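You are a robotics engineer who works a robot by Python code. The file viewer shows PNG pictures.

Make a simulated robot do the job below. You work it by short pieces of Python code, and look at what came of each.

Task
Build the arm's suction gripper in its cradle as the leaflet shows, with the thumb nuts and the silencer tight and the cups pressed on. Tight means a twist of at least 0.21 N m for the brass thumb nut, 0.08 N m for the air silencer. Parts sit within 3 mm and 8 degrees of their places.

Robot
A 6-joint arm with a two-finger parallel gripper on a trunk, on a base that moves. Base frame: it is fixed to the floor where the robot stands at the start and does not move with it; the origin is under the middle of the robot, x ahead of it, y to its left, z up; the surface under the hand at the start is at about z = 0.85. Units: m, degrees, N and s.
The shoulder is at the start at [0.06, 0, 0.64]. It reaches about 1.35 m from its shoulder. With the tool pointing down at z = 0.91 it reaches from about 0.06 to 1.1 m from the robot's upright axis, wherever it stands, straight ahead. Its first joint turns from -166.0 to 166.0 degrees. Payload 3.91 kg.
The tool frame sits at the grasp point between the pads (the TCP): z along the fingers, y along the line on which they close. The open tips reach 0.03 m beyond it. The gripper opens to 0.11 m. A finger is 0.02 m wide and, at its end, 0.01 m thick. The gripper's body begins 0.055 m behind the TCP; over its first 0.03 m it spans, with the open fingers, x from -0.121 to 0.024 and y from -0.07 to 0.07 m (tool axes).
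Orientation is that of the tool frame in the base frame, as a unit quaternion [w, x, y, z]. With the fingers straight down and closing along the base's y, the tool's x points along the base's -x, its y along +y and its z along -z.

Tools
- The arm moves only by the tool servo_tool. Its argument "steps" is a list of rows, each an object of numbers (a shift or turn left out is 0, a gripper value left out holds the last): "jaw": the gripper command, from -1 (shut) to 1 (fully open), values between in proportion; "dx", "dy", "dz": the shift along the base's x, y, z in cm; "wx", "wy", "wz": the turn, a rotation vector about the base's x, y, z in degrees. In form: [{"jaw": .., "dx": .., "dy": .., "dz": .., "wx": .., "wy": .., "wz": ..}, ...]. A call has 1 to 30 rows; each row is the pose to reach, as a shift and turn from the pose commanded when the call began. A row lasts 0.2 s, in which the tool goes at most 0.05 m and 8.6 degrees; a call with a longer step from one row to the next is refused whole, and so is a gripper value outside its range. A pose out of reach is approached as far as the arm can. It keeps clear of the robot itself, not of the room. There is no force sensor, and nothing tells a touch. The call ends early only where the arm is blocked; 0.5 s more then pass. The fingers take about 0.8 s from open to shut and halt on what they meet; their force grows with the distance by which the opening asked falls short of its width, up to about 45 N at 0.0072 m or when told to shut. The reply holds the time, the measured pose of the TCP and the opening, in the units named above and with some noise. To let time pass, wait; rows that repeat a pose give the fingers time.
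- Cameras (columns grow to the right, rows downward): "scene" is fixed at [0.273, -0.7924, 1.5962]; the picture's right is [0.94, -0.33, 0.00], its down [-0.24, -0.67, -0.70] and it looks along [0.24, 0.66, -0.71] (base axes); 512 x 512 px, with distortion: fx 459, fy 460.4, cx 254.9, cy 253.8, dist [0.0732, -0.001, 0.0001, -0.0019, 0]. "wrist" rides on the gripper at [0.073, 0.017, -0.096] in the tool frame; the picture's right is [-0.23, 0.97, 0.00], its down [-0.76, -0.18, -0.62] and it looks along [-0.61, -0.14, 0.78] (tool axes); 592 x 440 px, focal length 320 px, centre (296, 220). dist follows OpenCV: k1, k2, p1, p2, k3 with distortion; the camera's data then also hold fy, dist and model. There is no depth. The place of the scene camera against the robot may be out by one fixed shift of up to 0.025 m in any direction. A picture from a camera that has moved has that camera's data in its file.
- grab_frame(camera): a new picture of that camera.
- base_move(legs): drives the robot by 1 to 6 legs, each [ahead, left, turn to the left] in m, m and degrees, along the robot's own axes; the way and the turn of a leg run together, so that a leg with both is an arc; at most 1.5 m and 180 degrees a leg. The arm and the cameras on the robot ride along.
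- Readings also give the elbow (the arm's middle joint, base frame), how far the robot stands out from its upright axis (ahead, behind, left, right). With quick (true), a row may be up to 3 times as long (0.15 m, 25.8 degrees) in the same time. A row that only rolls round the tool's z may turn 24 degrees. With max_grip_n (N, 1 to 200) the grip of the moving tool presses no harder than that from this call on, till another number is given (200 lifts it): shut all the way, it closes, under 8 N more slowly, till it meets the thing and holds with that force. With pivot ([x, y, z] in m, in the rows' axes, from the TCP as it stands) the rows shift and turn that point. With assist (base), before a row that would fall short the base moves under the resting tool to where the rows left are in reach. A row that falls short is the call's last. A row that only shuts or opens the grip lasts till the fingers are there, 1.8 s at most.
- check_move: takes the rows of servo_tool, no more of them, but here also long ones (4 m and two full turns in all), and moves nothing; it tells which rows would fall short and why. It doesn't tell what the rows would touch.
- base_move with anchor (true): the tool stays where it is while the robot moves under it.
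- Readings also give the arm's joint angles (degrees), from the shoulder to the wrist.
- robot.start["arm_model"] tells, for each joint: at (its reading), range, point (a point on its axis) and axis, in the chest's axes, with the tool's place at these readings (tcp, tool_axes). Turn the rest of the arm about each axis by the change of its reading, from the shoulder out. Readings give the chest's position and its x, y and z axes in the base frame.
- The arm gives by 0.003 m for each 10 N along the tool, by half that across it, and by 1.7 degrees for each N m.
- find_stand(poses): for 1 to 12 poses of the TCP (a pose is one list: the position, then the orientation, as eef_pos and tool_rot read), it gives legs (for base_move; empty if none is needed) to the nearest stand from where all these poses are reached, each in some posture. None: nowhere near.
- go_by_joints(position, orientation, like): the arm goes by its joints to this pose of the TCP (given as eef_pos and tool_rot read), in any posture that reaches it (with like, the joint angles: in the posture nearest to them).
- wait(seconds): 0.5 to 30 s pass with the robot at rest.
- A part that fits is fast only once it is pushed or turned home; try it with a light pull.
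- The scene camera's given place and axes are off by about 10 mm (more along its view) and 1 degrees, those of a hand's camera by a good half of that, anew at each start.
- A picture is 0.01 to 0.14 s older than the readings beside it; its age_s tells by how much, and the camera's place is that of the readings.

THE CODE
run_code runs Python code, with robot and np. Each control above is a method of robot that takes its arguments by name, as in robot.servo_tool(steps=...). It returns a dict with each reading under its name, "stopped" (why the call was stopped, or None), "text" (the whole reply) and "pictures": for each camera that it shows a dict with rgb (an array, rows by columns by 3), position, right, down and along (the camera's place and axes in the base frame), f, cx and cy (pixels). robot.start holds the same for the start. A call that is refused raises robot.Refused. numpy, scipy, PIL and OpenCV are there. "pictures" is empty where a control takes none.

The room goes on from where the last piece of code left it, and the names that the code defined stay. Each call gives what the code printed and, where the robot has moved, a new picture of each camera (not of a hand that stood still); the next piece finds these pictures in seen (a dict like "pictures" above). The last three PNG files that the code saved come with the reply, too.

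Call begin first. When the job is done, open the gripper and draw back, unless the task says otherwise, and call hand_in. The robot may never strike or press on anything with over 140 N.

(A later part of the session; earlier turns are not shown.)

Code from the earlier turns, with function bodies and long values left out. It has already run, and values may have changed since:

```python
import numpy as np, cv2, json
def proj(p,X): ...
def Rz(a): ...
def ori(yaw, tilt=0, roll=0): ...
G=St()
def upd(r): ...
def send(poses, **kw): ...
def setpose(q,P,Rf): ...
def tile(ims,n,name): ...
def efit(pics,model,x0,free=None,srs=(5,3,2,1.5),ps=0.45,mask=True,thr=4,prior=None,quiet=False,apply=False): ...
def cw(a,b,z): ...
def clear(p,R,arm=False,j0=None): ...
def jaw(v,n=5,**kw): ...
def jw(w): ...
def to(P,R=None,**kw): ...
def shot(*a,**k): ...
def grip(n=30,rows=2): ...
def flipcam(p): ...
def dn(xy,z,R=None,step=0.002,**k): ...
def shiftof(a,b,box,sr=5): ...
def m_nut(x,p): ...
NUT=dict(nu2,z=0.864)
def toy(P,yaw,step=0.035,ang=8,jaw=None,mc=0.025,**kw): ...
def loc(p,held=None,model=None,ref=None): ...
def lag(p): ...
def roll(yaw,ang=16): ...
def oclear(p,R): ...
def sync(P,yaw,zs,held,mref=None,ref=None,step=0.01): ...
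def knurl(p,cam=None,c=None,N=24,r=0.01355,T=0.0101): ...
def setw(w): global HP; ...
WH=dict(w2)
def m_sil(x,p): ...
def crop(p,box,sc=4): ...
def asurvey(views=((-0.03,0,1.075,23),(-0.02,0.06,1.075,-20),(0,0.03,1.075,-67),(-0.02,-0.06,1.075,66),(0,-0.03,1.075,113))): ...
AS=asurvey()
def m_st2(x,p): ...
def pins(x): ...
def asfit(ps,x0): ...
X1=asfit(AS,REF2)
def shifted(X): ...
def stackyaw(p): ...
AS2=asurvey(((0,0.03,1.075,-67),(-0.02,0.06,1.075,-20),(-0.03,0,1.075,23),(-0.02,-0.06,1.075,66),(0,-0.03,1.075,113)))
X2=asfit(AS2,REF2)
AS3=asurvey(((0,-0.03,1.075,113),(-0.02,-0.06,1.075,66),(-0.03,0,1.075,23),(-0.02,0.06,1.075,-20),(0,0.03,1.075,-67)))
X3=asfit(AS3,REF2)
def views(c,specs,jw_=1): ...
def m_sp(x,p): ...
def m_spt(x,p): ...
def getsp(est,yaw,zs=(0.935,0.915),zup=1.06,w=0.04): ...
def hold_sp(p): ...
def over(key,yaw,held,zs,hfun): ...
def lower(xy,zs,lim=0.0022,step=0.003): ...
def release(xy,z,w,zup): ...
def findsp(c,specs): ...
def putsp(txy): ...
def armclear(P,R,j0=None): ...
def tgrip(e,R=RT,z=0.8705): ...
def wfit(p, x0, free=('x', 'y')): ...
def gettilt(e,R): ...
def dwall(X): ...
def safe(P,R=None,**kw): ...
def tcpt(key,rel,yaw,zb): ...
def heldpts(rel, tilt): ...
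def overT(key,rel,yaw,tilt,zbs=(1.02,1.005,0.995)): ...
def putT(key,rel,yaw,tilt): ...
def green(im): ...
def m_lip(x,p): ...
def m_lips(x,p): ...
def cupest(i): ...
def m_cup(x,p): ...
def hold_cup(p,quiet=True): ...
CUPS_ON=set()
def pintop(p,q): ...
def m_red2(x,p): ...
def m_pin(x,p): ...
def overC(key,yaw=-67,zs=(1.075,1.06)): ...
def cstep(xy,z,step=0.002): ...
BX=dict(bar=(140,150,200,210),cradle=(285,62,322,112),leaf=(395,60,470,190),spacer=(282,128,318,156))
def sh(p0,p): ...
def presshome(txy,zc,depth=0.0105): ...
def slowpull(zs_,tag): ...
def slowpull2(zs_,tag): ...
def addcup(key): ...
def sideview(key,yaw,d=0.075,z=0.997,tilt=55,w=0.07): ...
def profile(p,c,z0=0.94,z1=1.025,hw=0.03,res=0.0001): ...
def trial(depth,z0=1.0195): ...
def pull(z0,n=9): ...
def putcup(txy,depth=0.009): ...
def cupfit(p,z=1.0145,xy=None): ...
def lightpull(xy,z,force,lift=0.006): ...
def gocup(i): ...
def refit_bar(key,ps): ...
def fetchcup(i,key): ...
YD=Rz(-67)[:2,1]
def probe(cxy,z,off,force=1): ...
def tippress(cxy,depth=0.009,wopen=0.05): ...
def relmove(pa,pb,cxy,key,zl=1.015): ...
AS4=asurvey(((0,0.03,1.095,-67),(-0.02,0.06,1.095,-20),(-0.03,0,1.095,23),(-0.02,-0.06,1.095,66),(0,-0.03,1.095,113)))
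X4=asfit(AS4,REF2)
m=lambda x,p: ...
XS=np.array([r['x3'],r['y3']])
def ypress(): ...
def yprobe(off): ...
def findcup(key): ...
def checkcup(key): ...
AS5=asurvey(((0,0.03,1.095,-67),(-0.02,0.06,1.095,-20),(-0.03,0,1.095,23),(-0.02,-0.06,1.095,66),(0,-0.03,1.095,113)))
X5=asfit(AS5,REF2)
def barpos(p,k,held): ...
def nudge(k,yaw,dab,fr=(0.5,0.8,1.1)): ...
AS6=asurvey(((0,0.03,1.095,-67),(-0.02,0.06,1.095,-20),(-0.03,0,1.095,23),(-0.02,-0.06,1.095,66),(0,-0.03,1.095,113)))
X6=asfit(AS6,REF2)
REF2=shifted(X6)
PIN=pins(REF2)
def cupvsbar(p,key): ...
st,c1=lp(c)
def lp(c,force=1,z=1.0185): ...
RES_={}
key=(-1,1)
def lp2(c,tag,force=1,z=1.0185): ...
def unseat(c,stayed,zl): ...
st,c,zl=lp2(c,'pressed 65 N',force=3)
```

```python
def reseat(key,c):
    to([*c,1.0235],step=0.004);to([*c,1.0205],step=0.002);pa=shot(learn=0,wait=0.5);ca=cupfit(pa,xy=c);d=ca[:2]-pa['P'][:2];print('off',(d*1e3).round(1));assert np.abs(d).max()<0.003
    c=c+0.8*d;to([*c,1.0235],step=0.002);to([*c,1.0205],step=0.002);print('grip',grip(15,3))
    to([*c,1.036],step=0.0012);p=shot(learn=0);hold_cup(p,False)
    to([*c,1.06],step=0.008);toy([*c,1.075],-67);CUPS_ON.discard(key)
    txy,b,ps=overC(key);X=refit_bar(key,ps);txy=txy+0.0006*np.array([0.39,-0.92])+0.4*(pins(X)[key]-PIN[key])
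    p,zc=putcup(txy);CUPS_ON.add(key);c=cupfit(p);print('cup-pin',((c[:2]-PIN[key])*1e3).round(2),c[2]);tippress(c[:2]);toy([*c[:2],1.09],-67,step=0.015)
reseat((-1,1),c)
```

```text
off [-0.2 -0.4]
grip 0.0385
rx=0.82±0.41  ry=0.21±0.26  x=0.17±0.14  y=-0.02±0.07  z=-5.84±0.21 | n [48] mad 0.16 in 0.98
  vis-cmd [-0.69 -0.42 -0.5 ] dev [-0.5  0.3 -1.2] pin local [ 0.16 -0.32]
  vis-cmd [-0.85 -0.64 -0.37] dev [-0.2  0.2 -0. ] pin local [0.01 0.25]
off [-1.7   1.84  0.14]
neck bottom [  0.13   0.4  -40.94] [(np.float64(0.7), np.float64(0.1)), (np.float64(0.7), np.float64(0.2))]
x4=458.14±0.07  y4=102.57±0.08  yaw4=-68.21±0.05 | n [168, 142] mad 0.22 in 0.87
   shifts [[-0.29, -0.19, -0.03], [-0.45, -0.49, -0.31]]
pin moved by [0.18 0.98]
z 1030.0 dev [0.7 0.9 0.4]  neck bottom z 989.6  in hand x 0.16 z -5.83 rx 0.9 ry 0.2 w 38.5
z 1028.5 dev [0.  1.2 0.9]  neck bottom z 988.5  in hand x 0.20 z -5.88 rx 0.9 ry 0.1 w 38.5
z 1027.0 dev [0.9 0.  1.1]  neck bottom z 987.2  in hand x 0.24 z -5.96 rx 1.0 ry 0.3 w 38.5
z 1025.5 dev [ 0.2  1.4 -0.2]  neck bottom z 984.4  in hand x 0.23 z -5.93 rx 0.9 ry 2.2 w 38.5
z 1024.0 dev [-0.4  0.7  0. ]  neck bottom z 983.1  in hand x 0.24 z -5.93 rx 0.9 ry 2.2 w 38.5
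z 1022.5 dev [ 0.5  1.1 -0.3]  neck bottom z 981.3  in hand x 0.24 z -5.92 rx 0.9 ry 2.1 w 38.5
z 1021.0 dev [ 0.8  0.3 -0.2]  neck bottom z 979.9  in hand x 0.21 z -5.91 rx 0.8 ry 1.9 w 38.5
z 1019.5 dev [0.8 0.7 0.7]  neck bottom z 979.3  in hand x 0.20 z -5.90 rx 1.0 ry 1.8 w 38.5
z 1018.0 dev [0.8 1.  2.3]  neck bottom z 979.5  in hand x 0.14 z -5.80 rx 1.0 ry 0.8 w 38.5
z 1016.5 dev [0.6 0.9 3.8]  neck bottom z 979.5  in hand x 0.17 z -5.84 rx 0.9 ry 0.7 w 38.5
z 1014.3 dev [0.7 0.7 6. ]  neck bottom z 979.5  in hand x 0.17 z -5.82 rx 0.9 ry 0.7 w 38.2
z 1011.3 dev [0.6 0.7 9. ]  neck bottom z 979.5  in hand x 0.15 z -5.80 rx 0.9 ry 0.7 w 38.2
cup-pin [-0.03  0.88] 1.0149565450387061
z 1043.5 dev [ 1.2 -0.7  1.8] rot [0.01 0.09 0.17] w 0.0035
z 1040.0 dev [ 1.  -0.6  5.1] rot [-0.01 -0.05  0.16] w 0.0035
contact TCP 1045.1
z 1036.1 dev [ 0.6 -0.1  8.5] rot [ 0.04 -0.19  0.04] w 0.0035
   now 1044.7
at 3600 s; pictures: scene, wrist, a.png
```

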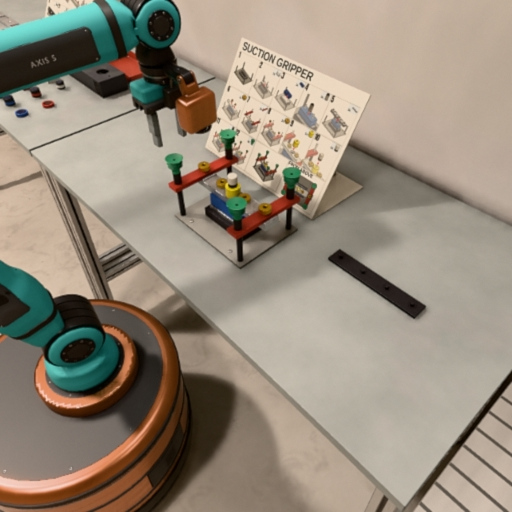

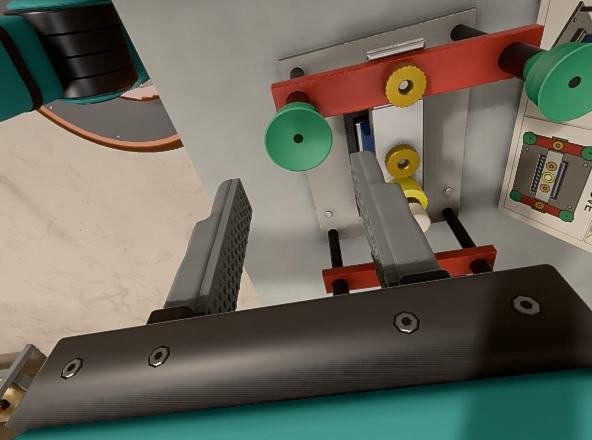

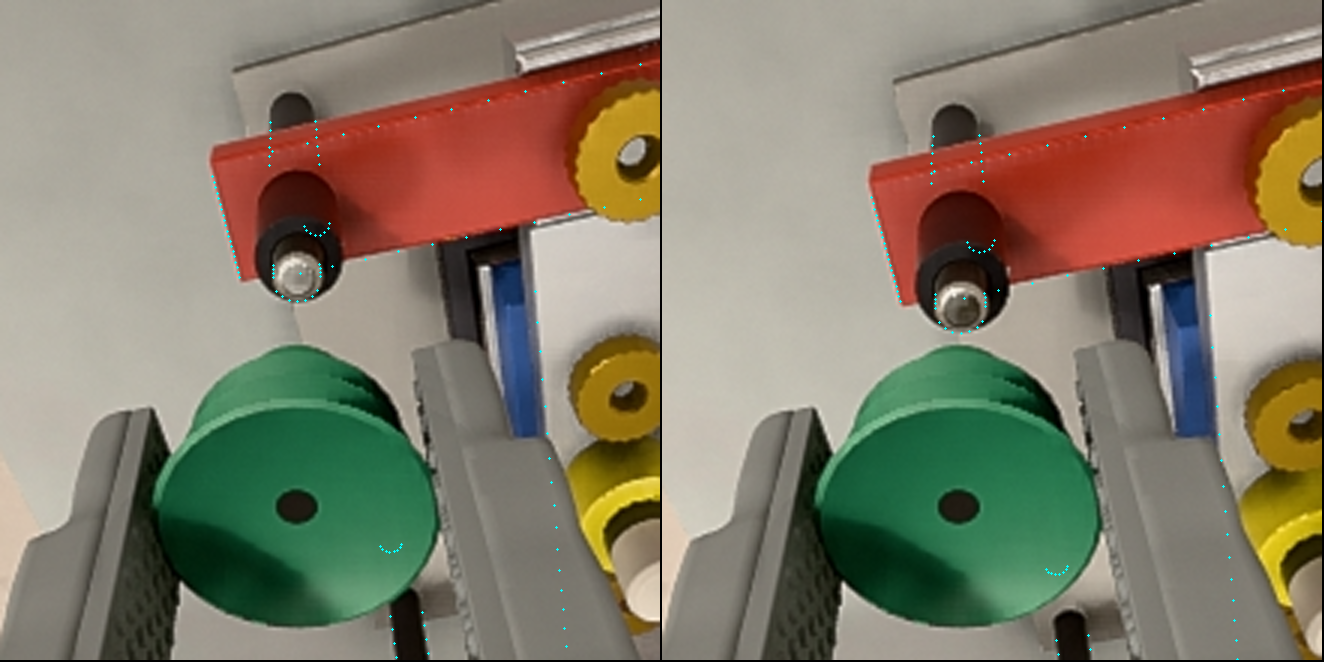

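```python
key=(-1,-1);setw(0.06);toy([*PIN[key],1.09],-67,jaw=jw(0.055));toy([*PIN[key],1.06],-67,step=0.012);p=shot();c=cupfit(p,xy=PIN[key]);print(((c[:2]-PIN[key])*1e3).round(2),c[2])
toy([*c[:2],1.04],-67,step=0.01);reseat(key,c[:2])
for key in((1,-1),(1,1)):
    c=findcup(key);tippress(c);toy([*c,1.09],-67,step=0.015)
```

```text
[-0.36  1.31] 1.0141316997245209
off [-0.4  0.3]
grip 0.0386
rx=-0.08±0.41  ry=-0.20±0.28  x=0.23±0.15  y=-0.03±0.07  z=-5.42±0.22 | n [47] mad 0.14 in 0.98
  vis-cmd [ 0.85 -1.01  0.37] dev [-0.3  0.2  1.4] pin local [0.06 0.12]
  vis-cmd [ 1.04 -0.8   0.37] dev [-0.   0.1  0. ] pin local [0.01 0.18]
off [-0.65  1.17  0.35]
neck bottom [  0.37  -0.15 -40.46] [(np.float64(-0.2), np.float64(-0.2)), (np.float64(-0.2), np.float64(-0.2))]
x5=539.18±0.09  y5=-89.71±0.08  yaw5=-67.99±0.05 | n [110, 101] mad 0.18 in 0.94
   shifts [[0.56, -0.89, -0.18], [0.65, -0.65, 0.29]]
pin moved by [-0.43  0.24]
z 1030.0 dev [-0.3  0.4 -0.7]  neck bottom z 988.8  in hand x 0.26 z -5.47 rx -0.1 ry -0.3 w 38.6
z 1028.5 dev [1.  0.2 0.6]  neck bottom z 988.7  in hand x 0.21 z -5.39 rx -0.0 ry -0.2 w 38.6
z 1027.0 dev [0.1 1.  0.6]  neck bottom z 987.2  in hand x 0.24 z -5.44 rx -0.1 ry -0.1 w 38.6
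z 1025.5 dev [ 0.1  0.8 -0.5]  neck bottom z 984.6  in hand x 0.25 z -5.41 rx -0.0 ry 0.2 w 38.6
z 1024.0 dev [-0.   0.8 -0.2]  neck bottom z 983.3  in hand x 0.28 z -5.47 rx 0.0 ry 0.3 w 38.6
z 1022.5 dev [-0.   1.  -0.2]  neck bottom z 981.9  in hand x 0.26 z -5.45 rx 0.0 ry 0.3 w 38.6
z 1021.0 dev [ 1.  1. -0.]  neck bottom z 980.5  in hand x 0.29 z -5.49 rx -0.0 ry 0.3 w 38.6
z 1019.5 dev [0.9 0.5 1. ]  neck bottom z 980.1  in hand x 0.19 z -5.35 rx 0.1 ry -0.1 w 38.7
z 1018.0 dev [0.8 0.5 2.5]  neck bottom z 980.1  in hand x 0.21 z -5.38 rx 0.0 ry -0.2 w 38.7
z 1016.5 dev [0.8 0.5 3.9]  neck bottom z 980.1  in hand x 0.19 z -5.35 rx 0.1 ry -0.1 w 38.7
z 1014.4 dev [-0.3  1.   5.2]  neck bottom z 979.3  in hand x 0.19 z -5.32 rx 0.2 ry -0.0 w 38.4
z 1011.4 dev [-0.4  1.   8.2]  neck bottom z 979.2  in hand x 0.21 z -5.32 rx 0.1 ry 0.1 w 38.4
cup-pin [0.29 1.1 ] 1.0153813188447294
z 1043.5 dev [0.8 0.5 0.9] rot [0.05 0.02 0.11] w 0.0033
z 1040.0 dev [0.7 0.5 4.3] rot [ 0.   -0.05  0.11] w 0.0033
contact TCP 1044.3
z 1035.3 dev [0.5 1.  8.6] rot [ 0.09 -0.22  0.13] w 0.0033
   now 1043.9
(1, -1) cup-pin [-0.89  0.31] lip 1015.3
z 1043.5 dev [-0.2  0.2  1. ] rot [-0.03  0.11  0.14] w 0.0043
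z 1040.0 dev [-0.1  0.2  4.4] rot [-0.04  0.09  0.15] w 0.0043
contact TCP 1044.4
z 1035.4 dev [-0.6 -0.4  9.2] rot [-0.04 -0.08  0.07] w 0.0043
   now 1044.7
(1, 1) cup-pin [-0.34 -0.18] lip 1015.8
z 1043.5 dev [ 0.  -0.2  0.8] rot [-0.    0.18  0.06] w 0.0035
z 1040.0 dev [0.5 0.2 4.6] rot [-0.06  0.    0.04] w 0.0035
contact TCP 1044.6
z 1035.6 dev [0.5 0.2 9. ] rot [-0.02 -0.08  0.04] w 0.0035
   now 1044.5
at 3694 s; pictures: scene, wrist, a.png
```

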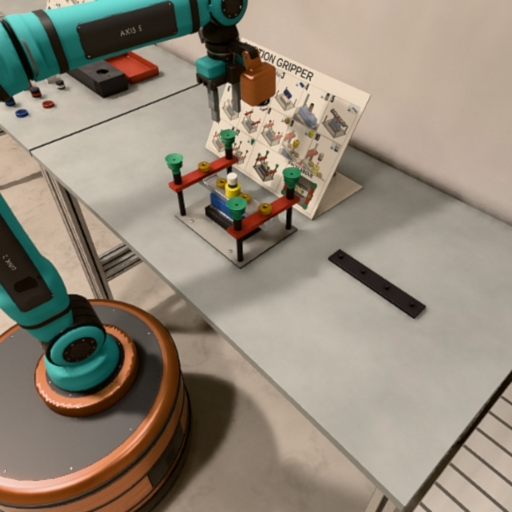

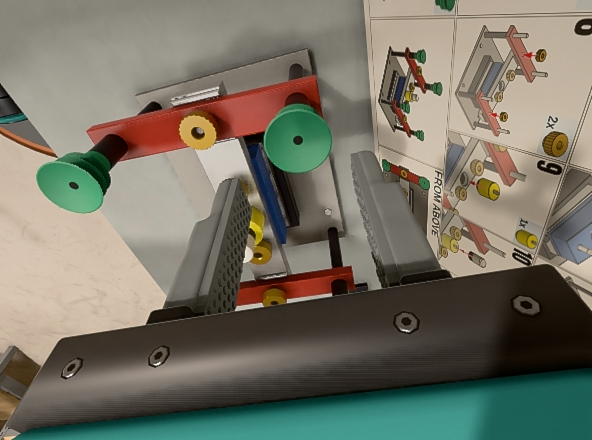

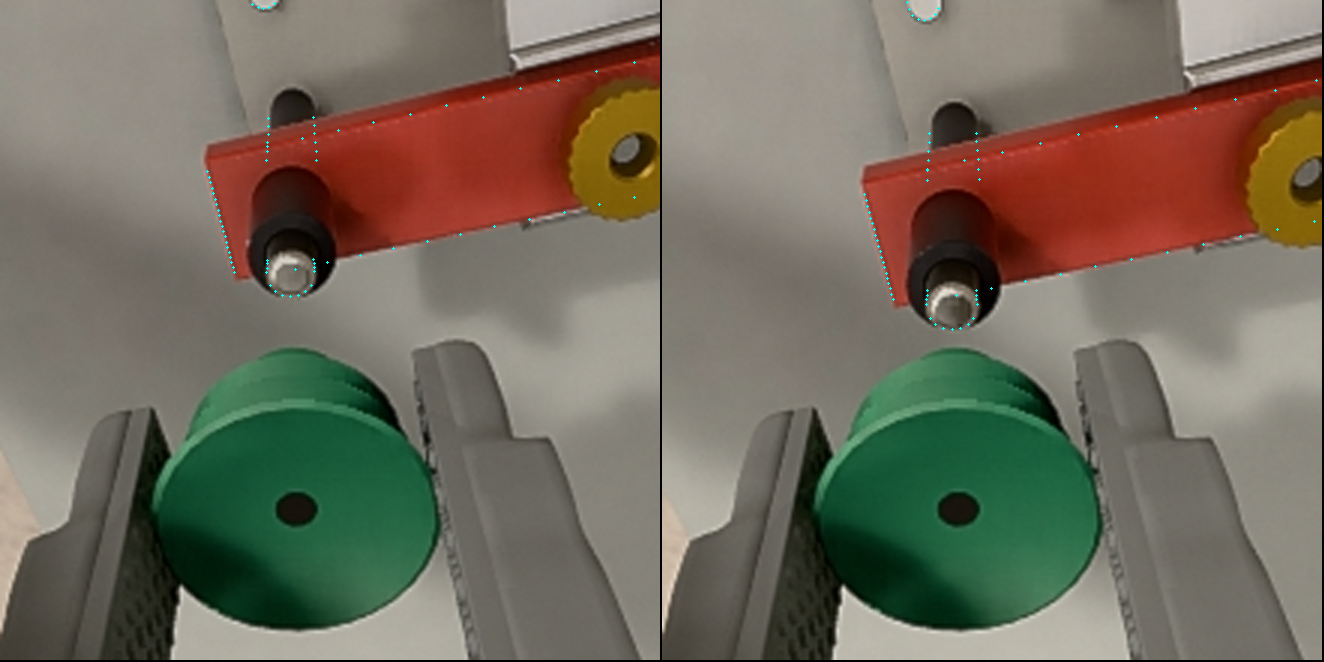

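```python
setw(0.047);toy([*XS,1.09],-67,jaw=jw(0.047));p=sync(XS,-67,(1.04,1.012),None,mref=m_st2)
q=flipcam(p);q['mask']=p['mask'];Pv=loc(p,None,m_st2,REF2)
f=efit([q],m_sil,dict(WH,x=0,y=0,z=0.9875-Pv[2]),free=['x','y'],ps=0,srs=(5,3,1.5),thr=3);xyY=Pv[:2]+Rz(-67)[:2,:2]@[f['x'],f['y']];print((xyY-XS)*1e3);assert np.abs(xyY-XS).max()<0.002
xyY=(xyY+XS)/2
pa=dn(xyY,0.9735,step=0.005);print('grip',grip(35,3))
for z in(0.977,0.983): p=dn(xyY,z,step=0.002)
ok,p=lower(xyY,(0.980,0.978,0.9765,0.975,0.9735),lim=0.003,step=0.001);assert ok
for z in(0.969,0.963): p=dn(xyY,z,step=0.001)
upd(robot.wait(seconds=1));dn(xyY,0.972,step=0.002);jaw(jw(0.047),5);to([*xyY,0.999],step=0.005);jaw(jw(0.0265),5)
for z in(0.992,0.982): p=dn(xyY,z,step=0.0015)
upd(robot.wait(seconds=1));dn(xyY,0.994,step=0.002);jaw(jw(0.04),4);toy([*xyY,1.095],-67,step=0.015)
setw(0.11);AS7=asurvey(((0,0.03,1.095,-67),(-0.02,0.06,1.095,-20),(-0.03,0,1.095,23),(-0.02,-0.06,1.095,66),(0,-0.03,1.095,113)))
X7=asfit(AS7,REF2)
```

```text
vis-cmd [-0.77 -0.82  0.76] dev [-0.2  0.2  1.1]
  vis-cmd [-0.8  -0.6   0.13] dev [-0.7 -0.6 -0.3]
off [-1.504   1.3335  0.3418]
x=-0.52±0.07  y=0.66±0.06 | n [37] mad 0.23 in 0.86
[-0.4001  0.1392]
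z 973.5 dev [ 0.6  0.5 -0.5] rot [-0.   -0.25  0.07] w 0.0473
grip 0.0324
z 977.0 dev [-0.   0.3 -0.5] rot [0.03 0.07 0.11] w 0.0324
z 983.0 dev [ 0.1 -0.   0.3] rot [-0.02 -0.05  0.13] w 0.0324
z 980.0 dev [ 0.5  0.3 -0.3] rot [ 0.02 -0.02  0.13] w 0.0324
z 978.0 dev [-0.6 -0.9 -0.6] rot [-0.04  0.    0.09] w 0.0324
z 976.5 dev [0.9 0.3 0.5] rot [-0.08 -0.    0.12] w 0.0324
z 975.0 dev [1.4 0.6 0. ] rot [ 0.16 -0.02  0.08] w 0.0324
z 973.5 dev [-0.2 -0.8  0.7] rot [-0.03 -0.07  0.12] w 0.0324
z 969.0 dev [-0.1 -0.5  5.3] rot [ 0.   -0.04  0.12] w 0.0324
z 963.0 dev [-0.3 -0.6 11.2] rot [-0.   -0.16  0.11] w 0.0324
z 972.0 dev [-0.1 -0.7  2.3] rot [-0.01 -0.01  0.05] w 0.0324
z 992.0 dev [ 1.  -0.3 -0.4] rot [-0.02  0.13  0.06] w 0.0265
z 982.0 dev [1.3 0.  8.9] rot [ 0.01 -0.08  0.  ] w 0.0265
z 994.0 dev [ 0.5 -0.8 -0.9] rot [0.   0.22 0.06] w 0.0265
x1=498.51±0.27  y1=6.21±0.27  yaw1=23.30±0.02  x2=498.61±7.80  y2=5.20±18.42  yaw2=22.95±0.05  x4=457.75±0.27  y4=102.46±0.27  yaw4=-68.15±0.05  x5=539.22±0.27  y5=-89.63±0.27  yaw5=-68.07±0.05 | n [177, 176, 166, 188, 172] mad 0.17 in 0.92
   shifts [[0.43, 0.07, -0.11], [-0.73, -0.21, 0.12], [0.38, 0.15, 0.4], [-0.15, 0.2, -0.12], [0.06, -0.22, 0.35]]
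beam centre [-0.3  -0.97] yaw -0.35
 bar 4 [0.63 0.32] yaw -1.45
 bar 5 [-0.51  0.08] yaw -1.37
  pin 1 1 [ 0.61 -1.58] |1.69|
  pin -1 1 [0.65 2.23] |2.33|
  pin 1 -1 [-0.53 -1.73] |1.81|
  pin -1 -1 [-0.49  1.88] |1.94|
at 3749 s; pictures: scene, wrist
```

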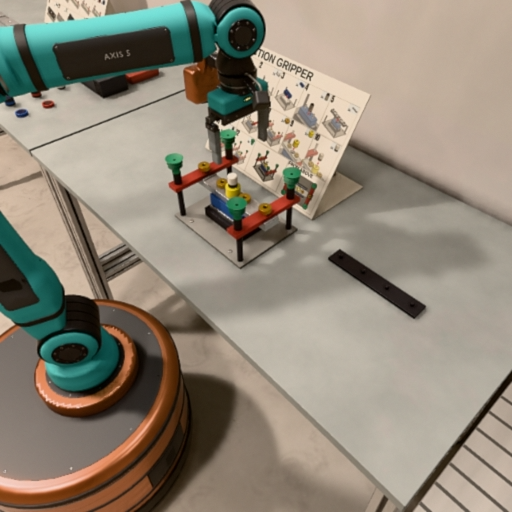

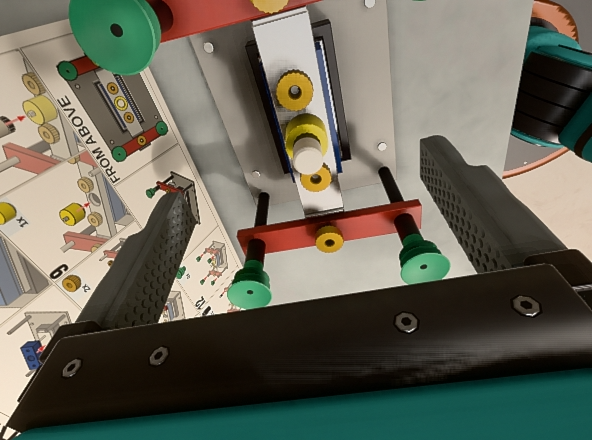

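```python
def nutphases(ps,X):
    out={}
    c2=np.array([X['x2'],X['y2']]);mid=(np.array([X['x4'],X['y4']])+np.array([X['x5'],X['y5']]))/2;Q=Rz(X['yaw2'])[:2,:2]
    for name,b,z in(('outer L',0.1042,0.9645),('inner L',0.03825,0.9522),('inner R',-0.03825,0.9522),('outer R',-0.1042,0.9645)):
        c=mid+Q@[0,b];Z=[]
        for p in ps:
            u,v=proj(p,np.array([[*c,z]]))[0]
            if not(30<u<560 and 30<v<215) or p['mask'][int(v)-22:int(v)+22,int(u)-22:int(u)+22].min()==0: continue
            e=efit([p],m_nut,dict(NUT,x=c[0],y=c[1],z=z),free=['x','y'],ps=0,srs=(4,2,1.5),thr=3,quiet=True)
            k,a=knurl(p,p,[e['x'],e['y'],z]);Z.append((round((k-X['yaw2']+7.5)%15-7.5,1),a))
        m=np.degrees(np.angle(sum(a*np.exp(1j*np.radians(24*k)) for k,a in Z)))/24 if Z else np.nan
        print('  ',name,'%.1f'%m,Z)
print('before');nutphases(AS+AS2+AS3,X2);print('now');nutphases(AS6+AS7,X7)
```

```text
before
   outer L 1.6 [(np.float64(1.5), 0.3), (np.float64(1.9), 0.4), (np.float64(1.5), 0.5)]
   inner L -5.8 [(np.float64(-6.4), 0.5), (np.float64(-6.6), 0.7), (np.float64(-6.2), 1.0), (np.float64(2.7), 0.1), (np.float64(-6.5), 0.2), (np.float64(-5.4), 1.1), (np.float64(-6.2), 0.7), (np.float64(-5.6), 0.7), (np.float64(-3.6), 0.1), (np.float64(-5.4), 0.3), (np.float64(-5.8), 0.2), (np.float64(6.7), 0.2), (np.float64(-5.6), 0.8), (np.float64(-5.0), 0.6), (np.float64(-5.5), 1.0)]
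   inner R 4.8 [(np.float64(4.7), 0.6), (np.float64(4.3), 0.3), (np.float64(4.9), 0.7), (np.float64(3.9), 0.5), (np.float64(4.7), 0.2), (np.float64(4.7), 0.7), (np.float64(4.9), 0.5), (np.float64(5.1), 0.3), (np.float64(5.0), 0.4), (np.float64(5.1), 0.6), (np.float64(5.1), 0.7), (np.float64(4.4), 0.3)]
   outer R 3.6 [(np.float64(3.5), 0.2), (np.float64(3.1), 0.2), (np.float64(3.8), 0.4)]
now
   outer L 1.4 [(np.float64(1.4), 0.2), (np.float64(-1.1), 0.0)]
   inner L -4.6 [(np.float64(-5.0), 1.0), (np.float64(-4.4), 0.6), (np.float64(-4.7), 0.6), (np.float64(6.4), 0.4), (np.float64(-4.5), 0.3), (np.float64(-4.3), 1.0), (np.float64(-4.2), 0.6), (np.float64(-4.4), 0.3), (np.float64(-3.0), 0.3), (np.float64(-3.7), 0.3)]
   inner R 6.6 [(np.float64(5.9), 0.4), (np.float64(-7.4), 0.6), (np.float64(6.1), 0.7), (np.float64(5.5), 0.3), (np.float64(7.0), 0.5), (np.float64(5.7), 0.2), (np.float64(7.3), 1.0), (np.float64(6.2), 0.6), (np.float64(6.4), 0.7), (np.float64(6.7), 0.4)]
   outer R 1.8 [(np.float64(3.0), 0.1), (np.float64(0.6), 0.1)]
at 3749 s; pictures: none, as the robot has not moved
```

```python
import io,contextlib
for nm,ps,X in(('1824',AS,X1),('1860',AS2,X2),('1892',AS3,X3),('2639',AS4,X4),('3112',AS5,X5),('3167',AS6,X6),('3749',AS7,X7)):
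    b=io.StringIO()
    with contextlib.redirect_stdout(b): nutphases(ps,X)
    print(nm,[l.split('[')[0].strip() for l in b.getvalue().splitlines()])
REF2=shifted(X7);PIN=pins(REF2)
mid=(np.array([REF2['x4'],REF2['y4']])+np.array([REF2['x5'],REF2['y5']]))/2;Q=Rz(REF2['yaw2'])[:2,:2]
NUTS={'iR':(mid+Q@[0,-0.03825],0.9522,-67),'oR':(mid+Q@[0,-0.1042],0.9645,-67),'iL':(mid+Q@[0,0.03825],0.9522,113),'oL':(mid+Q@[0,0.1042],0.9645,113)}
for k,(c,z,y) in NUTS.items(): print(k,[(d,float(oclear([*c,z+0.0205],ori(y+d)).min()),float(clear([*c,z+0.0205],ori(y+d))[0].round(3))) for d in(-30,-20,-15,-10,0,10,15,20,30)])
```

```text
1824 ['outer L 2.1', 'inner L -5.8', 'inner R 5.1', 'outer R 4.1']
1860 ['outer L 1.9', 'inner L -5.6', 'inner R 4.8', 'outer R 3.1']
1892 ['outer L 1.4', 'inner L -5.7', 'inner R 4.9', 'outer R 3.7']
2639 ['outer L 2.8', 'inner L -5.4', 'inner R 5.6', 'outer R 4.5']
3112 ['outer L 2.4', 'inner L -5.0', 'inner R 5.9', 'outer R 4.0']
3167 ['outer L 1.2', 'inner L -5.3', 'inner R 6.4', 'outer R 2.8']
3749 ['outer L 0.0', 'inner L -4.1', 'inner R 6.7', 'outer R 0.6']
iR [(-30, 0.0, 0.106), (-20, 5.2, 0.103), (-15, 5.2, 0.102), (-10, 8.5, 0.102), (0, 21.5, 0.102), (10, 8.6, 0.102), (15, 5.2, 0.102), (20, 5.2, 0.103), (30, 0.0, 0.106)]
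oR [(-30, 23.5, 0.113), (-20, 23.5, 0.109), (-15, 23.5, 0.108), (-10, 23.5, 0.108), (0, 23.5, 0.109), (10, 23.5, 0.108), (15, 23.5, 0.108), (20, 23.5, 0.109), (30, 23.5, 0.112)]
iL [(-30, 0.0, 0.106), (-20, 5.2, 0.103), (-15, 5.2, 0.102), (-10, 9.0, 0.101), (0, 21.1, 0.102), (10, 8.2, 0.101), (15, 5.2, 0.102), (20, 5.2, 0.102), (30, 0.0, 0.106)]
oL [(-30, 23.5, 0.112), (-20, 23.5, 0.108), (-15, 23.5, 0.108), (-10, 23.5, 0.107), (0, 23.5, 0.108), (10, 23.5, 0.107), (15, 23.5, 0.108), (20, 23.5, 0.108), (30, 23.5, 0.112)]
at 3749 s; pictures: none, as the robot has not moved
```

```python
def recheck(name,strokes=2):
    c,zt,y0=NUTS[name];A=10 if name[0]=='i' else 24;hz=0.021;setw(0.038)
    toy([*c,1.095],y0,jaw=jw(0.038));p=sync(c,y0,(1.04,1.012),None,mref=m_st2);Pv=loc(p,None,m_st2,REF2);q=setpose(dict(p),Pv,p['Rf'])
    e=efit([q],m_nut,dict(NUT,x=c[0],y=c[1],z=zt),free=['x','y'],ps=0,srs=(4,2,1.5),thr=3,quiet=True);c2=np.array([e['x'],e['y']]);print(name,'nut offset',((c2-c)*1e3).round(2));assert np.abs(c2-c).max()<0.002
    c=(c+c2)/2;p=dn(c,zt+hz,step=0.006);assert p['dev'][2]<0.002
    for s_ in range(strokes):
        roll(y0+A+1.5,8);roll(y0+A,8);w_=grip(45,3);assert 0.024<w_<0.029,w_
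        p=shot(learn=0,wait=0.5);k0=knurl(p,None,[0,0,-hz])[0];L=[]
        for y in np.arange(y0+A-2.5,y0-A-0.1,-2.5):
            roll(y,6);p=shot(learn=0,wait=0.5);L.append((y,lag(p),knurl(p,None,[0,0,-hz])[0]))
            if L[-1][1]>1.3: break
        k=np.unwrap([k0]+[l[2] for l in L],period=15);turn_=y0+A-L[-1][0]
        print('  lags',[l[1] for l in L]);print('  hand turned %.1f, pads slipped %.1f, nut advanced %.1f; mean lag %.2f top3 %.2f'%(turn_,k[-1]-k[0],turn_-L[-1][1]-(k[-1]-k[0]),np.mean([l[1] for l in L]),np.mean(sorted(l[1] for l in L)[-3:])))
        jaw(jw(0.036),4)
    roll(y0,8);toy([*c,1.095],y0,step=0.015)
toy([*NUTS['iR'][0],1.095],-67,ang=8);recheck('iR');recheck('oR',1)
```

```text
vis-cmd [ 0.01  0.29 -0.29] dev [ 0.1  0.3 -0.4]
  vis-cmd [ 0.42 -0.04  0.13] dev [0.6 0.3 0.3]
off [-0.8865  1.7428  0.1127]
iR nut offset [ 0.04 -0.22]
z 973.2 dev [ 0.3  0.1 -0.4] rot [ 0.05  0.26 -0.04] w 0.0379
  lags [0.34, 0.7, 0.79, 0.94, 0.97, 0.55, 0.57, 0.58]
  hand turned 20.0, pads slipped 12.3, nut advanced 7.1; mean lag 0.68 top3 0.90
  lags [0.43, 0.12, 0.47, 0.59, 0.72, 0.85, 0.98, 0.92]
  hand turned 20.0, pads slipped 15.4, nut advanced 3.7; mean lag 0.64 top3 0.92
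  vis-cmd [ 0.68 -0.43  0.45] dev [ 0.3 -0.   0.6]
  vis-cmd [ 0.65 -0.17  0.69] dev [0.2 0.4 0.4]
off [-0.3538  1.5024  0.3962]
oR nut offset [-0.56 -0.27]
z 985.5 dev [-0.6 -0.7 -0.3] rot [0.06 0.15 0.05] w 0.0382
  lags [0.47, 0.52, 0.38, 0.47, 0.33, 0.26, 0.42, 0.47, 0.39, 0.82, 0.53, 0.67, 0.8, 0.63, 0.66, 0.83, 0.56, 0.43, 0.44]
  hand turned 47.5, pads slipped 36.0, nut advanced 11.1; mean lag 0.53 top3 0.82
at 3835 s; pictures: scene, wrist
```

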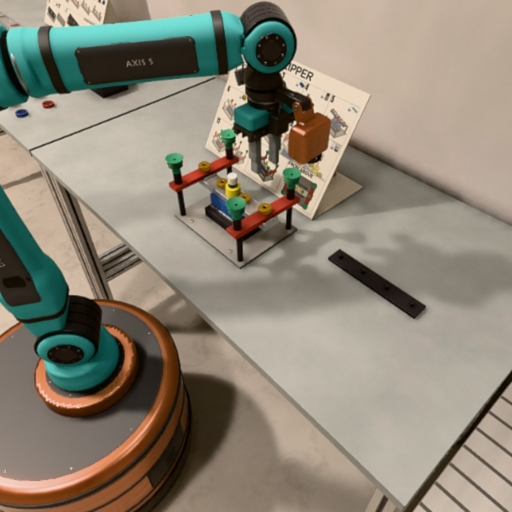

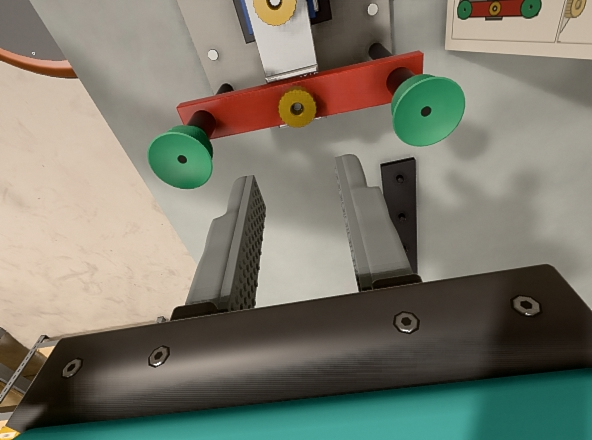

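```python
toy([*NUTS['iL'][0],1.095],113,ang=8); recheck('iL')
```

```text
vis-cmd [-1.25  0.1  -0.11] dev [-0.2  0.8 -0.1]
  vis-cmd [-1.15  0.16  0.46] dev [-1.5  2.4 -0.6]
off [-1.314   1.6086  0.484 ]
iL nut offset [-0.02 -0.86]
z 973.2 dev [ 0.4  0.6 -0.4] rot [-0.13  0.12  0.1 ] w 0.0378
  lags [0.49, 0.61, 0.74, 0.81, 0.69, 0.76, 0.84, 0.41]
  hand turned 20.0, pads slipped 9.2, nut advanced 10.4; mean lag 0.67 top3 0.80
  lags [0.36, 0.55, 0.49, 0.52, 0.67, 0.72, 0.92, 0.8]
  hand turned 20.0, pads slipped 18.3, nut advanced 0.9; mean lag 0.63 top3 0.81
at 3881 s; pictures: scene, wrist
```

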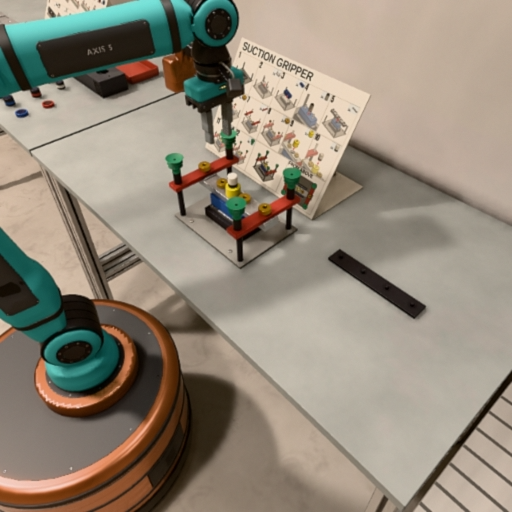

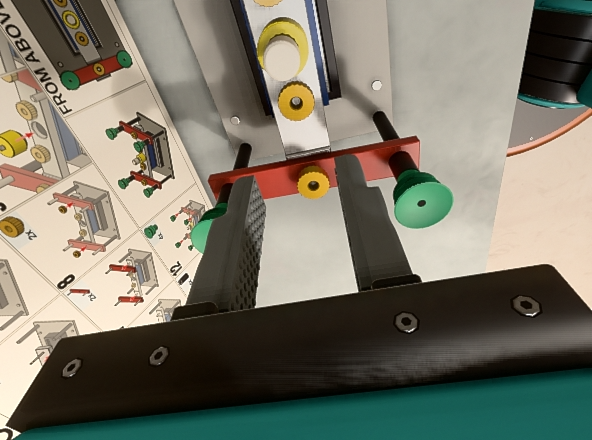

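```python
recheck('oL',2)
```

```text
vis-cmd [-1.16 -0.42 -0.89] dev [ 0.7  0.1 -0.6]
  vis-cmd [-1.32 -0.28  0.02] dev [ 0.3  0.2 -0.2]
off [-2.3055  1.3282  0.2661]
oL nut offset [0.13 0.16]
z 985.5 dev [1.5 0.9 0.3] rot [ 0.19  0.06 -0.1 ] w 0.0378
  lags [0.86, 0.79, 0.82, 0.4, 0.55, 0.28, 0.51, 0.45, 0.6, 0.62, 0.57, 0.79, 0.97, 0.67, 0.82, 0.72, 0.74, 0.73, 0.68]
  hand turned 47.5, pads slipped 36.8, nut advanced 10.0; mean lag 0.66 top3 0.88
  lags [0.67, 0.81, 0.97, 0.57, 0.73, 0.87, 0.89, 0.68, 0.66, 0.72, 0.57, 0.59, 0.4, 0.3, 0.43, 0.44, 0.45, 0.8, 0.93]
  hand turned 47.5, pads slipped 36.4, nut advanced 10.2; mean lag 0.66 top3 0.93
at 3947 s; pictures: scene, wrist
```

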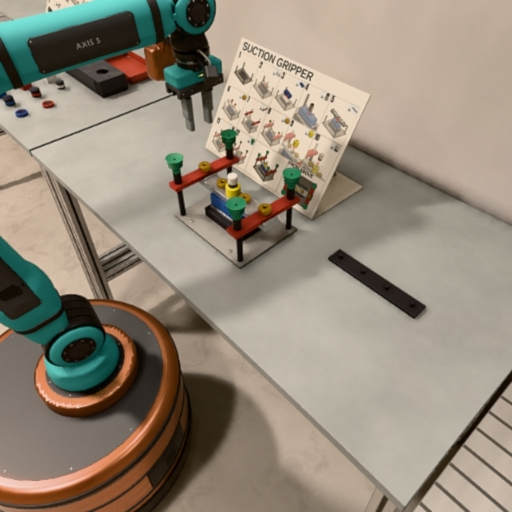

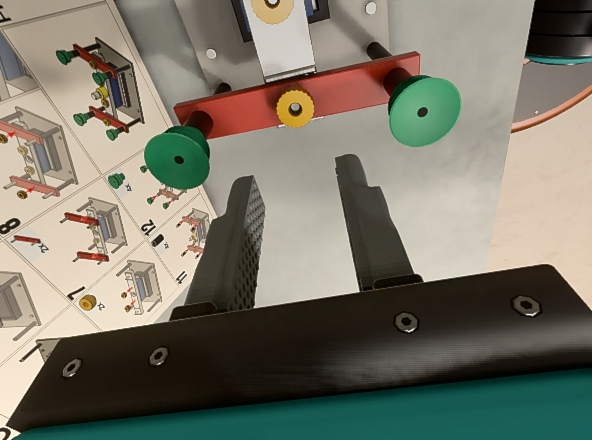

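```python
setw(0.11); AS=asurvey(((0,-0.03,1.095,113),(-0.02,-0.06,1.095,66),(-0.03,0,1.095,23),(-0.02,0.06,1.095,-20),(0,0.03,1.095,-67))); X=asfit(AS,REF2); REF2=shifted(X); PIN=pins(REF2)
```

```text
x1=498.11±0.27  y1=5.91±0.27  yaw1=23.26±0.02  x2=498.43±7.59  y2=4.96±18.50  yaw2=22.29±0.05  x4=458.69±0.27  y4=102.70±0.27  yaw4=-68.91±0.05  x5=538.00±0.27  y5=-90.36±0.27  yaw5=-68.84±0.05 | n [174, 186, 167, 172, 179] mad 0.18 in 0.91
   shifts [[0.15, -0.53, 0.45], [-0.23, -0.17, -0.32], [-0.11, 0.23, -0.03], [0.04, 0.36, 0.15], [0.14, 0.11, -0.13]]
beam centre [-0.08 -1.  ] yaw -0.97
 bar 4 [2.01 0.3 ] yaw -2.17
 bar 5 [-1.37  0.01] yaw -2.11
  pin 1 1 [ 1.96 -2.57] |3.23|
  pin -1 1 [2.06 3.16] |3.77|
  pin 1 -1 [-1.43 -2.77] |3.11|
  pin -1 -1 [-1.32  2.78] |3.08|
at 3961 s; pictures: scene, wrist
```

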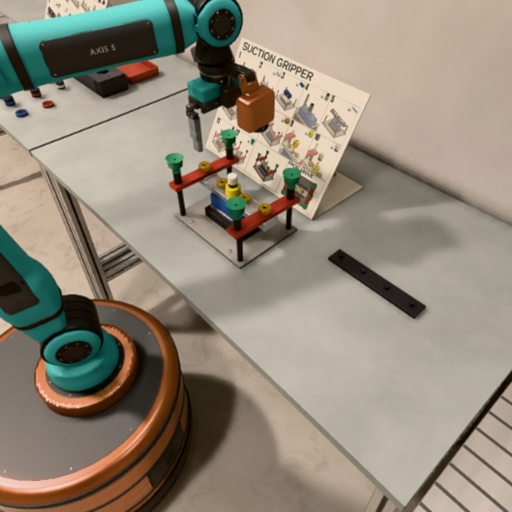

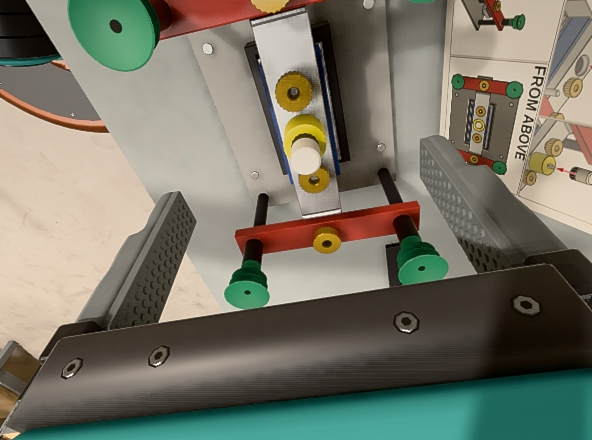

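```python
nudge(5,-67,(0.0019,0.0)); nudge(4,113,(-0.0025,-0.0003))
```

```text
vis-cmd [ 0.7  -1.51 -0.33] dev [0.3 0.2 0.3]
  vis-cmd [ 0.22 -0.77 -0.69] dev [-0.1  0.4 -0.4]
off [-1.1233  1.2105 -0.0491]
x=537.82±0.05  y=-89.68±0.05 | n [79] mad 0.24 in 0.89
z 984.5 dev [1.4 0.7 0.6] rot [-0.04  0.09 -0.01] w 0.0415
grip 0.0273
(array([-0.01,  0.13]), np.float64(0.12)) (array([0.7 , 0.14]), np.float64(0.36))
z 984.5 dev [0.6 0.5 0.5] rot [-0.03  0.17 -0.03] w 0.0273
    bar moved (array([0.7 , 0.13]), np.float64(0.39))
z 984.5 dev [ 0.6  0.1 -0.2] rot [-0.03  0.24  0.11] w 0.0273
    bar moved (array([0.79, 0.09]), np.float64(0.61))
z 984.5 dev [ 0.1 -0.1 -0.2] rot [-0.04  0.27  0.12] w 0.0273
    bar moved (array([ 0.78, -0.46]), np.float64(0.38))
z 984.5 dev [ 1.2  0.3 -0.2] rot [-0.02  0.24  0.12] w 0.0273
released (array([ 1.  , -0.69]), np.float64(0.41))
  vis-cmd [-0.58  0.43  0.66] dev [-0.1  0.6  1.1]
  vis-cmd [-1.    0.6   0.56] dev [-0.7  0.4  1.4]
off [-1.7547  1.6209  0.2552]
x=459.59±0.05  y=101.68±0.04 | n [79] mad 0.20 in 0.99
z 984.5 dev [-0.3  0.9  0.4] rot [-0.06  0.16  0.04] w 0.0418
grip 0.0274
(array([0.08, 0.27]), np.float64(0.65)) (array([-0.16,  0.1 ]), np.float64(0.35))
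z 984.5 dev [0.8 0.6 0.3] rot [-0.09  0.4  -0.09] w 0.0274
    bar moved (array([0.3 , 0.31]), np.float64(0.4))
z 984.5 dev [1.3 0.9 0.3] rot [-0.09  0.4  -0.02] w 0.0274
    bar moved (array([0.23, 0.32]), np.float64(0.47))
z 984.5 dev [0.8 2.3 0.1] rot [-0.04  0.35  0.14] w 0.0274
    bar moved (array([-0.39,  0.29]), np.float64(0.81))
z 984.5 dev [-0.5  1.5  0.1] rot [-0.03  0.4   0.13] w 0.0274
released (array([-0.38,  0.39]), np.float64(0.74))
at 4004 s; pictures: scene, wrist
```

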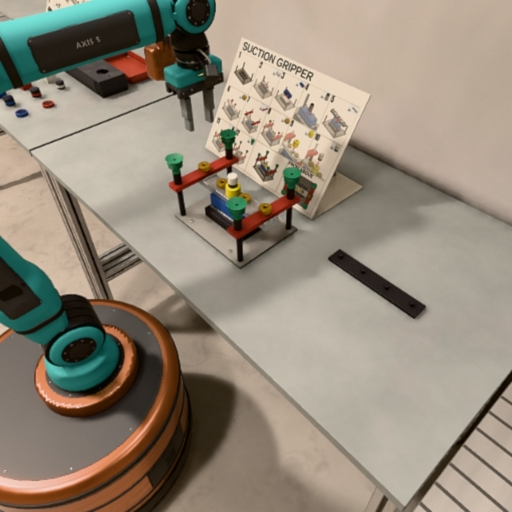

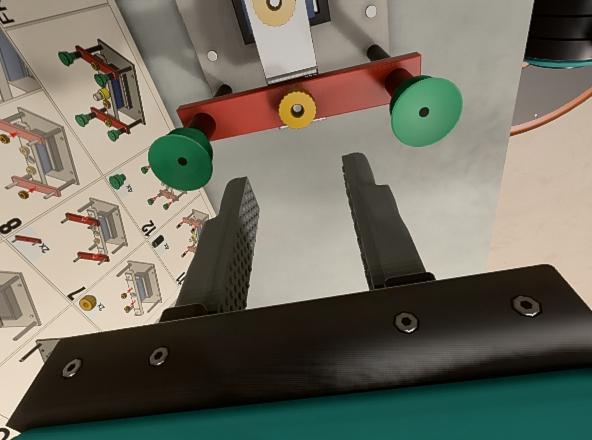

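```python
setw(0.11); AS=asurvey(((0,-0.03,1.095,113),(-0.02,-0.06,1.095,66),(-0.03,0,1.095,23),(-0.02,0.06,1.095,-20),(0,0.03,1.095,-67))); X=asfit(AS,REF2); REF2=shifted(X); PIN=pins(REF2)
```

```text
x1=498.51±0.27  y1=5.99±0.27  yaw1=23.27±0.02  x2=498.92±7.78  y2=4.79±18.43  yaw2=22.88±0.05  x4=458.15±0.27  y4=102.33±0.27  yaw4=-68.29±0.05  x5=539.27±0.27  y5=-89.89±0.27  yaw5=-68.29±0.05 | n [172, 185, 167, 172, 179] mad 0.17 in 0.92
   shifts [[-0.01, -0.27, 0.22], [0.43, 0.01, -0.23], [0.27, 0.36, -0.35], [-0.82, 0.09, -0.09], [0.13, -0.19, 0.48]]
beam centre [-0.1  -1.26] yaw -0.39
 bar 4 [0.98 0.25] yaw -1.56
 bar 5 [-0.44  0.02] yaw -1.56
  pin 1 1 [ 0.96 -1.81] |2.05|
  pin -1 1 [1.01 2.31] |2.52|
  pin 1 -1 [-0.47 -2.04] |2.10|
  pin -1 -1 [-0.41  2.08] |2.12|
at 4016 s; pictures: scene, wrist
```

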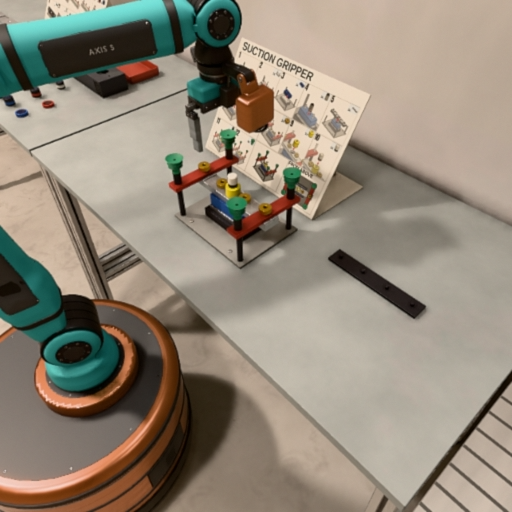

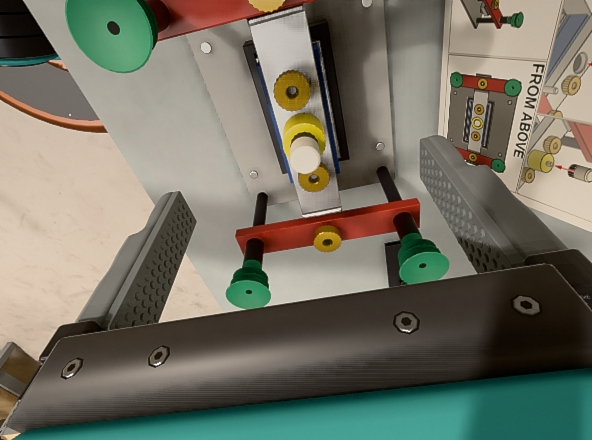

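```python
nudge(5,-67,(0.0017,-0.0002)); nudge(4,113,(-0.0028,-0.0008))
setw(0.11); AS=asurvey(((0,-0.03,1.095,113),(-0.02,-0.06,1.095,66),(-0.03,0,1.095,23),(-0.02,0.06,1.095,-20),(0,0.03,1.095,-67))); X=asfit(AS,REF2); REF2=shifted(X); PIN=pins(REF2)
```

```text
vis-cmd [ 0.72 -1.35 -0.07] dev [ 0.8  0.4 -0.7]
  vis-cmd [ 0.22 -1.84  0.1 ] dev [ 0.5 -0.6  0.4]
off [-1.0146  0.4105  0.2539]
x=538.86±0.05  y=-88.39±0.05 | n [79] mad 0.28 in 0.92
z 984.5 dev [-0.4  0.3 -0.1] rot [-0.05  0.04 -0.12] w 0.0424
grip 0.0272
(array([0.08, 0.05]), np.float64(0.2)) (array([0.15, 0.09]), np.float64(0.26))
z 984.5 dev [-0.6  1.4 -0.5] rot [ 0.01  0.32 -0.06] w 0.0272
    bar moved (array([0.13, 0.09]), np.float64(0.29))
z 984.5 dev [-1.4  0.2 -0.7] rot [-0.03  0.5  -0.16] w 0.0272
    bar moved (array([0.21, 0.21]), np.float64(0.3))
z 984.5 dev [-1.7  0.1 -0.7] rot [-0.05  0.6  -0.2 ] w 0.0272
    bar moved (array([0.28, 0.22]), np.float64(0.34))
z 984.5 dev [-0.8  0.4 -0.7] rot [ 0.01  0.51 -0.19] w 0.0272
released (array([0.18, 0.12]), np.float64(0.31))
  vis-cmd [-0.53  1.73 -0.08] dev [-0.4  1.6  0.3]
  vis-cmd [-0.75  1.37 -0.7 ] dev [-0.4  1.7 -0.7]
off [-1.5267  1.6105  0.0594]
x=458.51±0.05  y=101.22±0.04 | n [80] mad 0.19 in 0.95
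z 984.5 dev [ 0.6 -0.3  0.9] rot [-0.22  0.03 -0.25] w 0.0421
grip 0.0274
(array([-0.11,  0.1 ]), np.float64(0.08)) (array([-0.06,  0.2 ]), np.float64(0.1))
z 984.5 dev [1.7 0.8 0.9] rot [-0.18  0.09 -0.17] w 0.0274
    bar moved (array([-0.08,  0.25]), np.float64(0.17))
z 984.5 dev [2.2 1.6 0.3] rot [-0.12 -0.02 -0.21] w 0.0274
    bar moved (array([0.32, 0.41]), np.float64(0.15))
z 984.5 dev [1.9 2.3 1.2] rot [ 0.09 -0.18 -0.12] w 0.0274
    bar moved (array([0.29, 0.33]), np.float64(0.33))
z 984.5 dev [0.6 1.2 1.1] rot [-0.01 -0.11 -0.14] w 0.0274
released (array([-0.15,  0.13]), np.float64(0.21))
x1=498.46±0.27  y1=6.50±0.27  yaw1=23.23±0.02  x2=498.96±7.81  y2=5.33±18.41  yaw2=22.95±0.05  x4=458.02±0.27  y4=102.76±0.27  yaw4=-68.17±0.05  x5=539.50±0.27  y5=-89.39±0.27  yaw5=-68.22±0.05 | n [172, 185, 164, 173, 178] mad 0.17 in 0.92
   shifts [[0.13, -0.23, -0.34], [0.05, -0.2, 0.06], [-0.07, 0.33, 0.14], [0.17, 0.33, 0.51], [-0.27, -0.23, 0.3]]
beam centre [ 0.   -1.27] yaw -0.27
 bar 4 [0.79 0.21] yaw -1.39
 bar 5 [-0.11 -0.1 ] yaw -1.44
  pin 1 1 [ 0.77 -1.63] |1.80|
  pin -1 1 [0.81 2.04] |2.20|
  pin 1 -1 [-0.13 -2.  ] |2.01|
  pin -1 -1 [-0.08  1.8 ] |1.81|
at 4072 s; pictures: scene, wrist
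```

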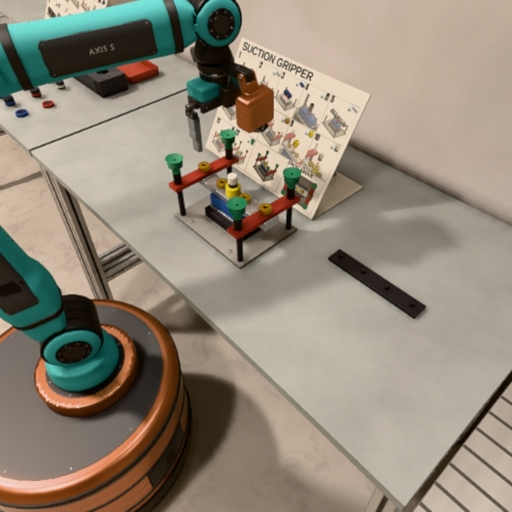

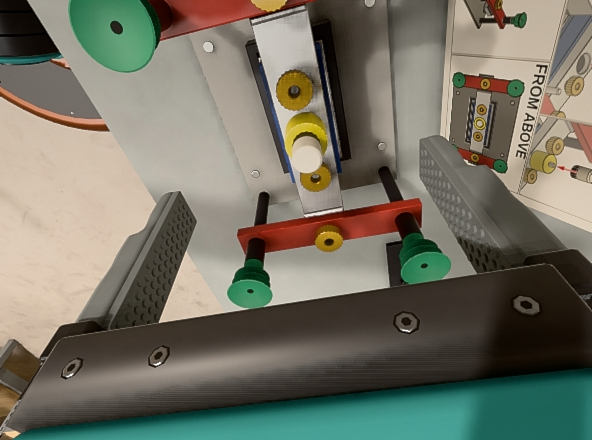

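```python
toy(cw(-0.03,0,1.11),23,jaw=1)
p1=shot(learn=0)
toy(cw(-0.15,-0.1,1.17),23,jaw=1)
r=robot.wait(seconds=3)
print(r['text'])
from PIL import Image
s=robot.grab_frame(camera='scene')['pictures']['scene']['rgb']
Image.fromarray(s).crop((140,105,340,285)).resize((1000,900),Image.LANCZOS).save('final_scene.png')
Image.fromarray(p1['rgb']).resize((1184,880),Image.LANCZOS).save('final_wrist.png')
```

```text
time_s: 4080.1
eef_pos: [0.3996, -0.1455, 1.1699]
tool_rot: [-0.001, -0.198, 0.98, 0.001]
width: 0.1097
joint angles: [23.1, -19.6, 0.0, 97.2, 0.0, 102.5, -46.0]
elbow: [-0.0819, 0.0635, 1.215]
robot x, y, heading: [-0.0021, 0.0011, 0.0]
stands out: [0.527, 0.305, 0.305, 0.305]
chest position: [0.0604, -0.0, 0.6398]
chest axes: [[1.0, 0.0, -0.0013], [0.0, 1.0, 0.0001], [0.0013, -0.0001, 1.0]]
at 4080 s; pictures: scene, wrist, final_scene.png, final_wrist.png
```

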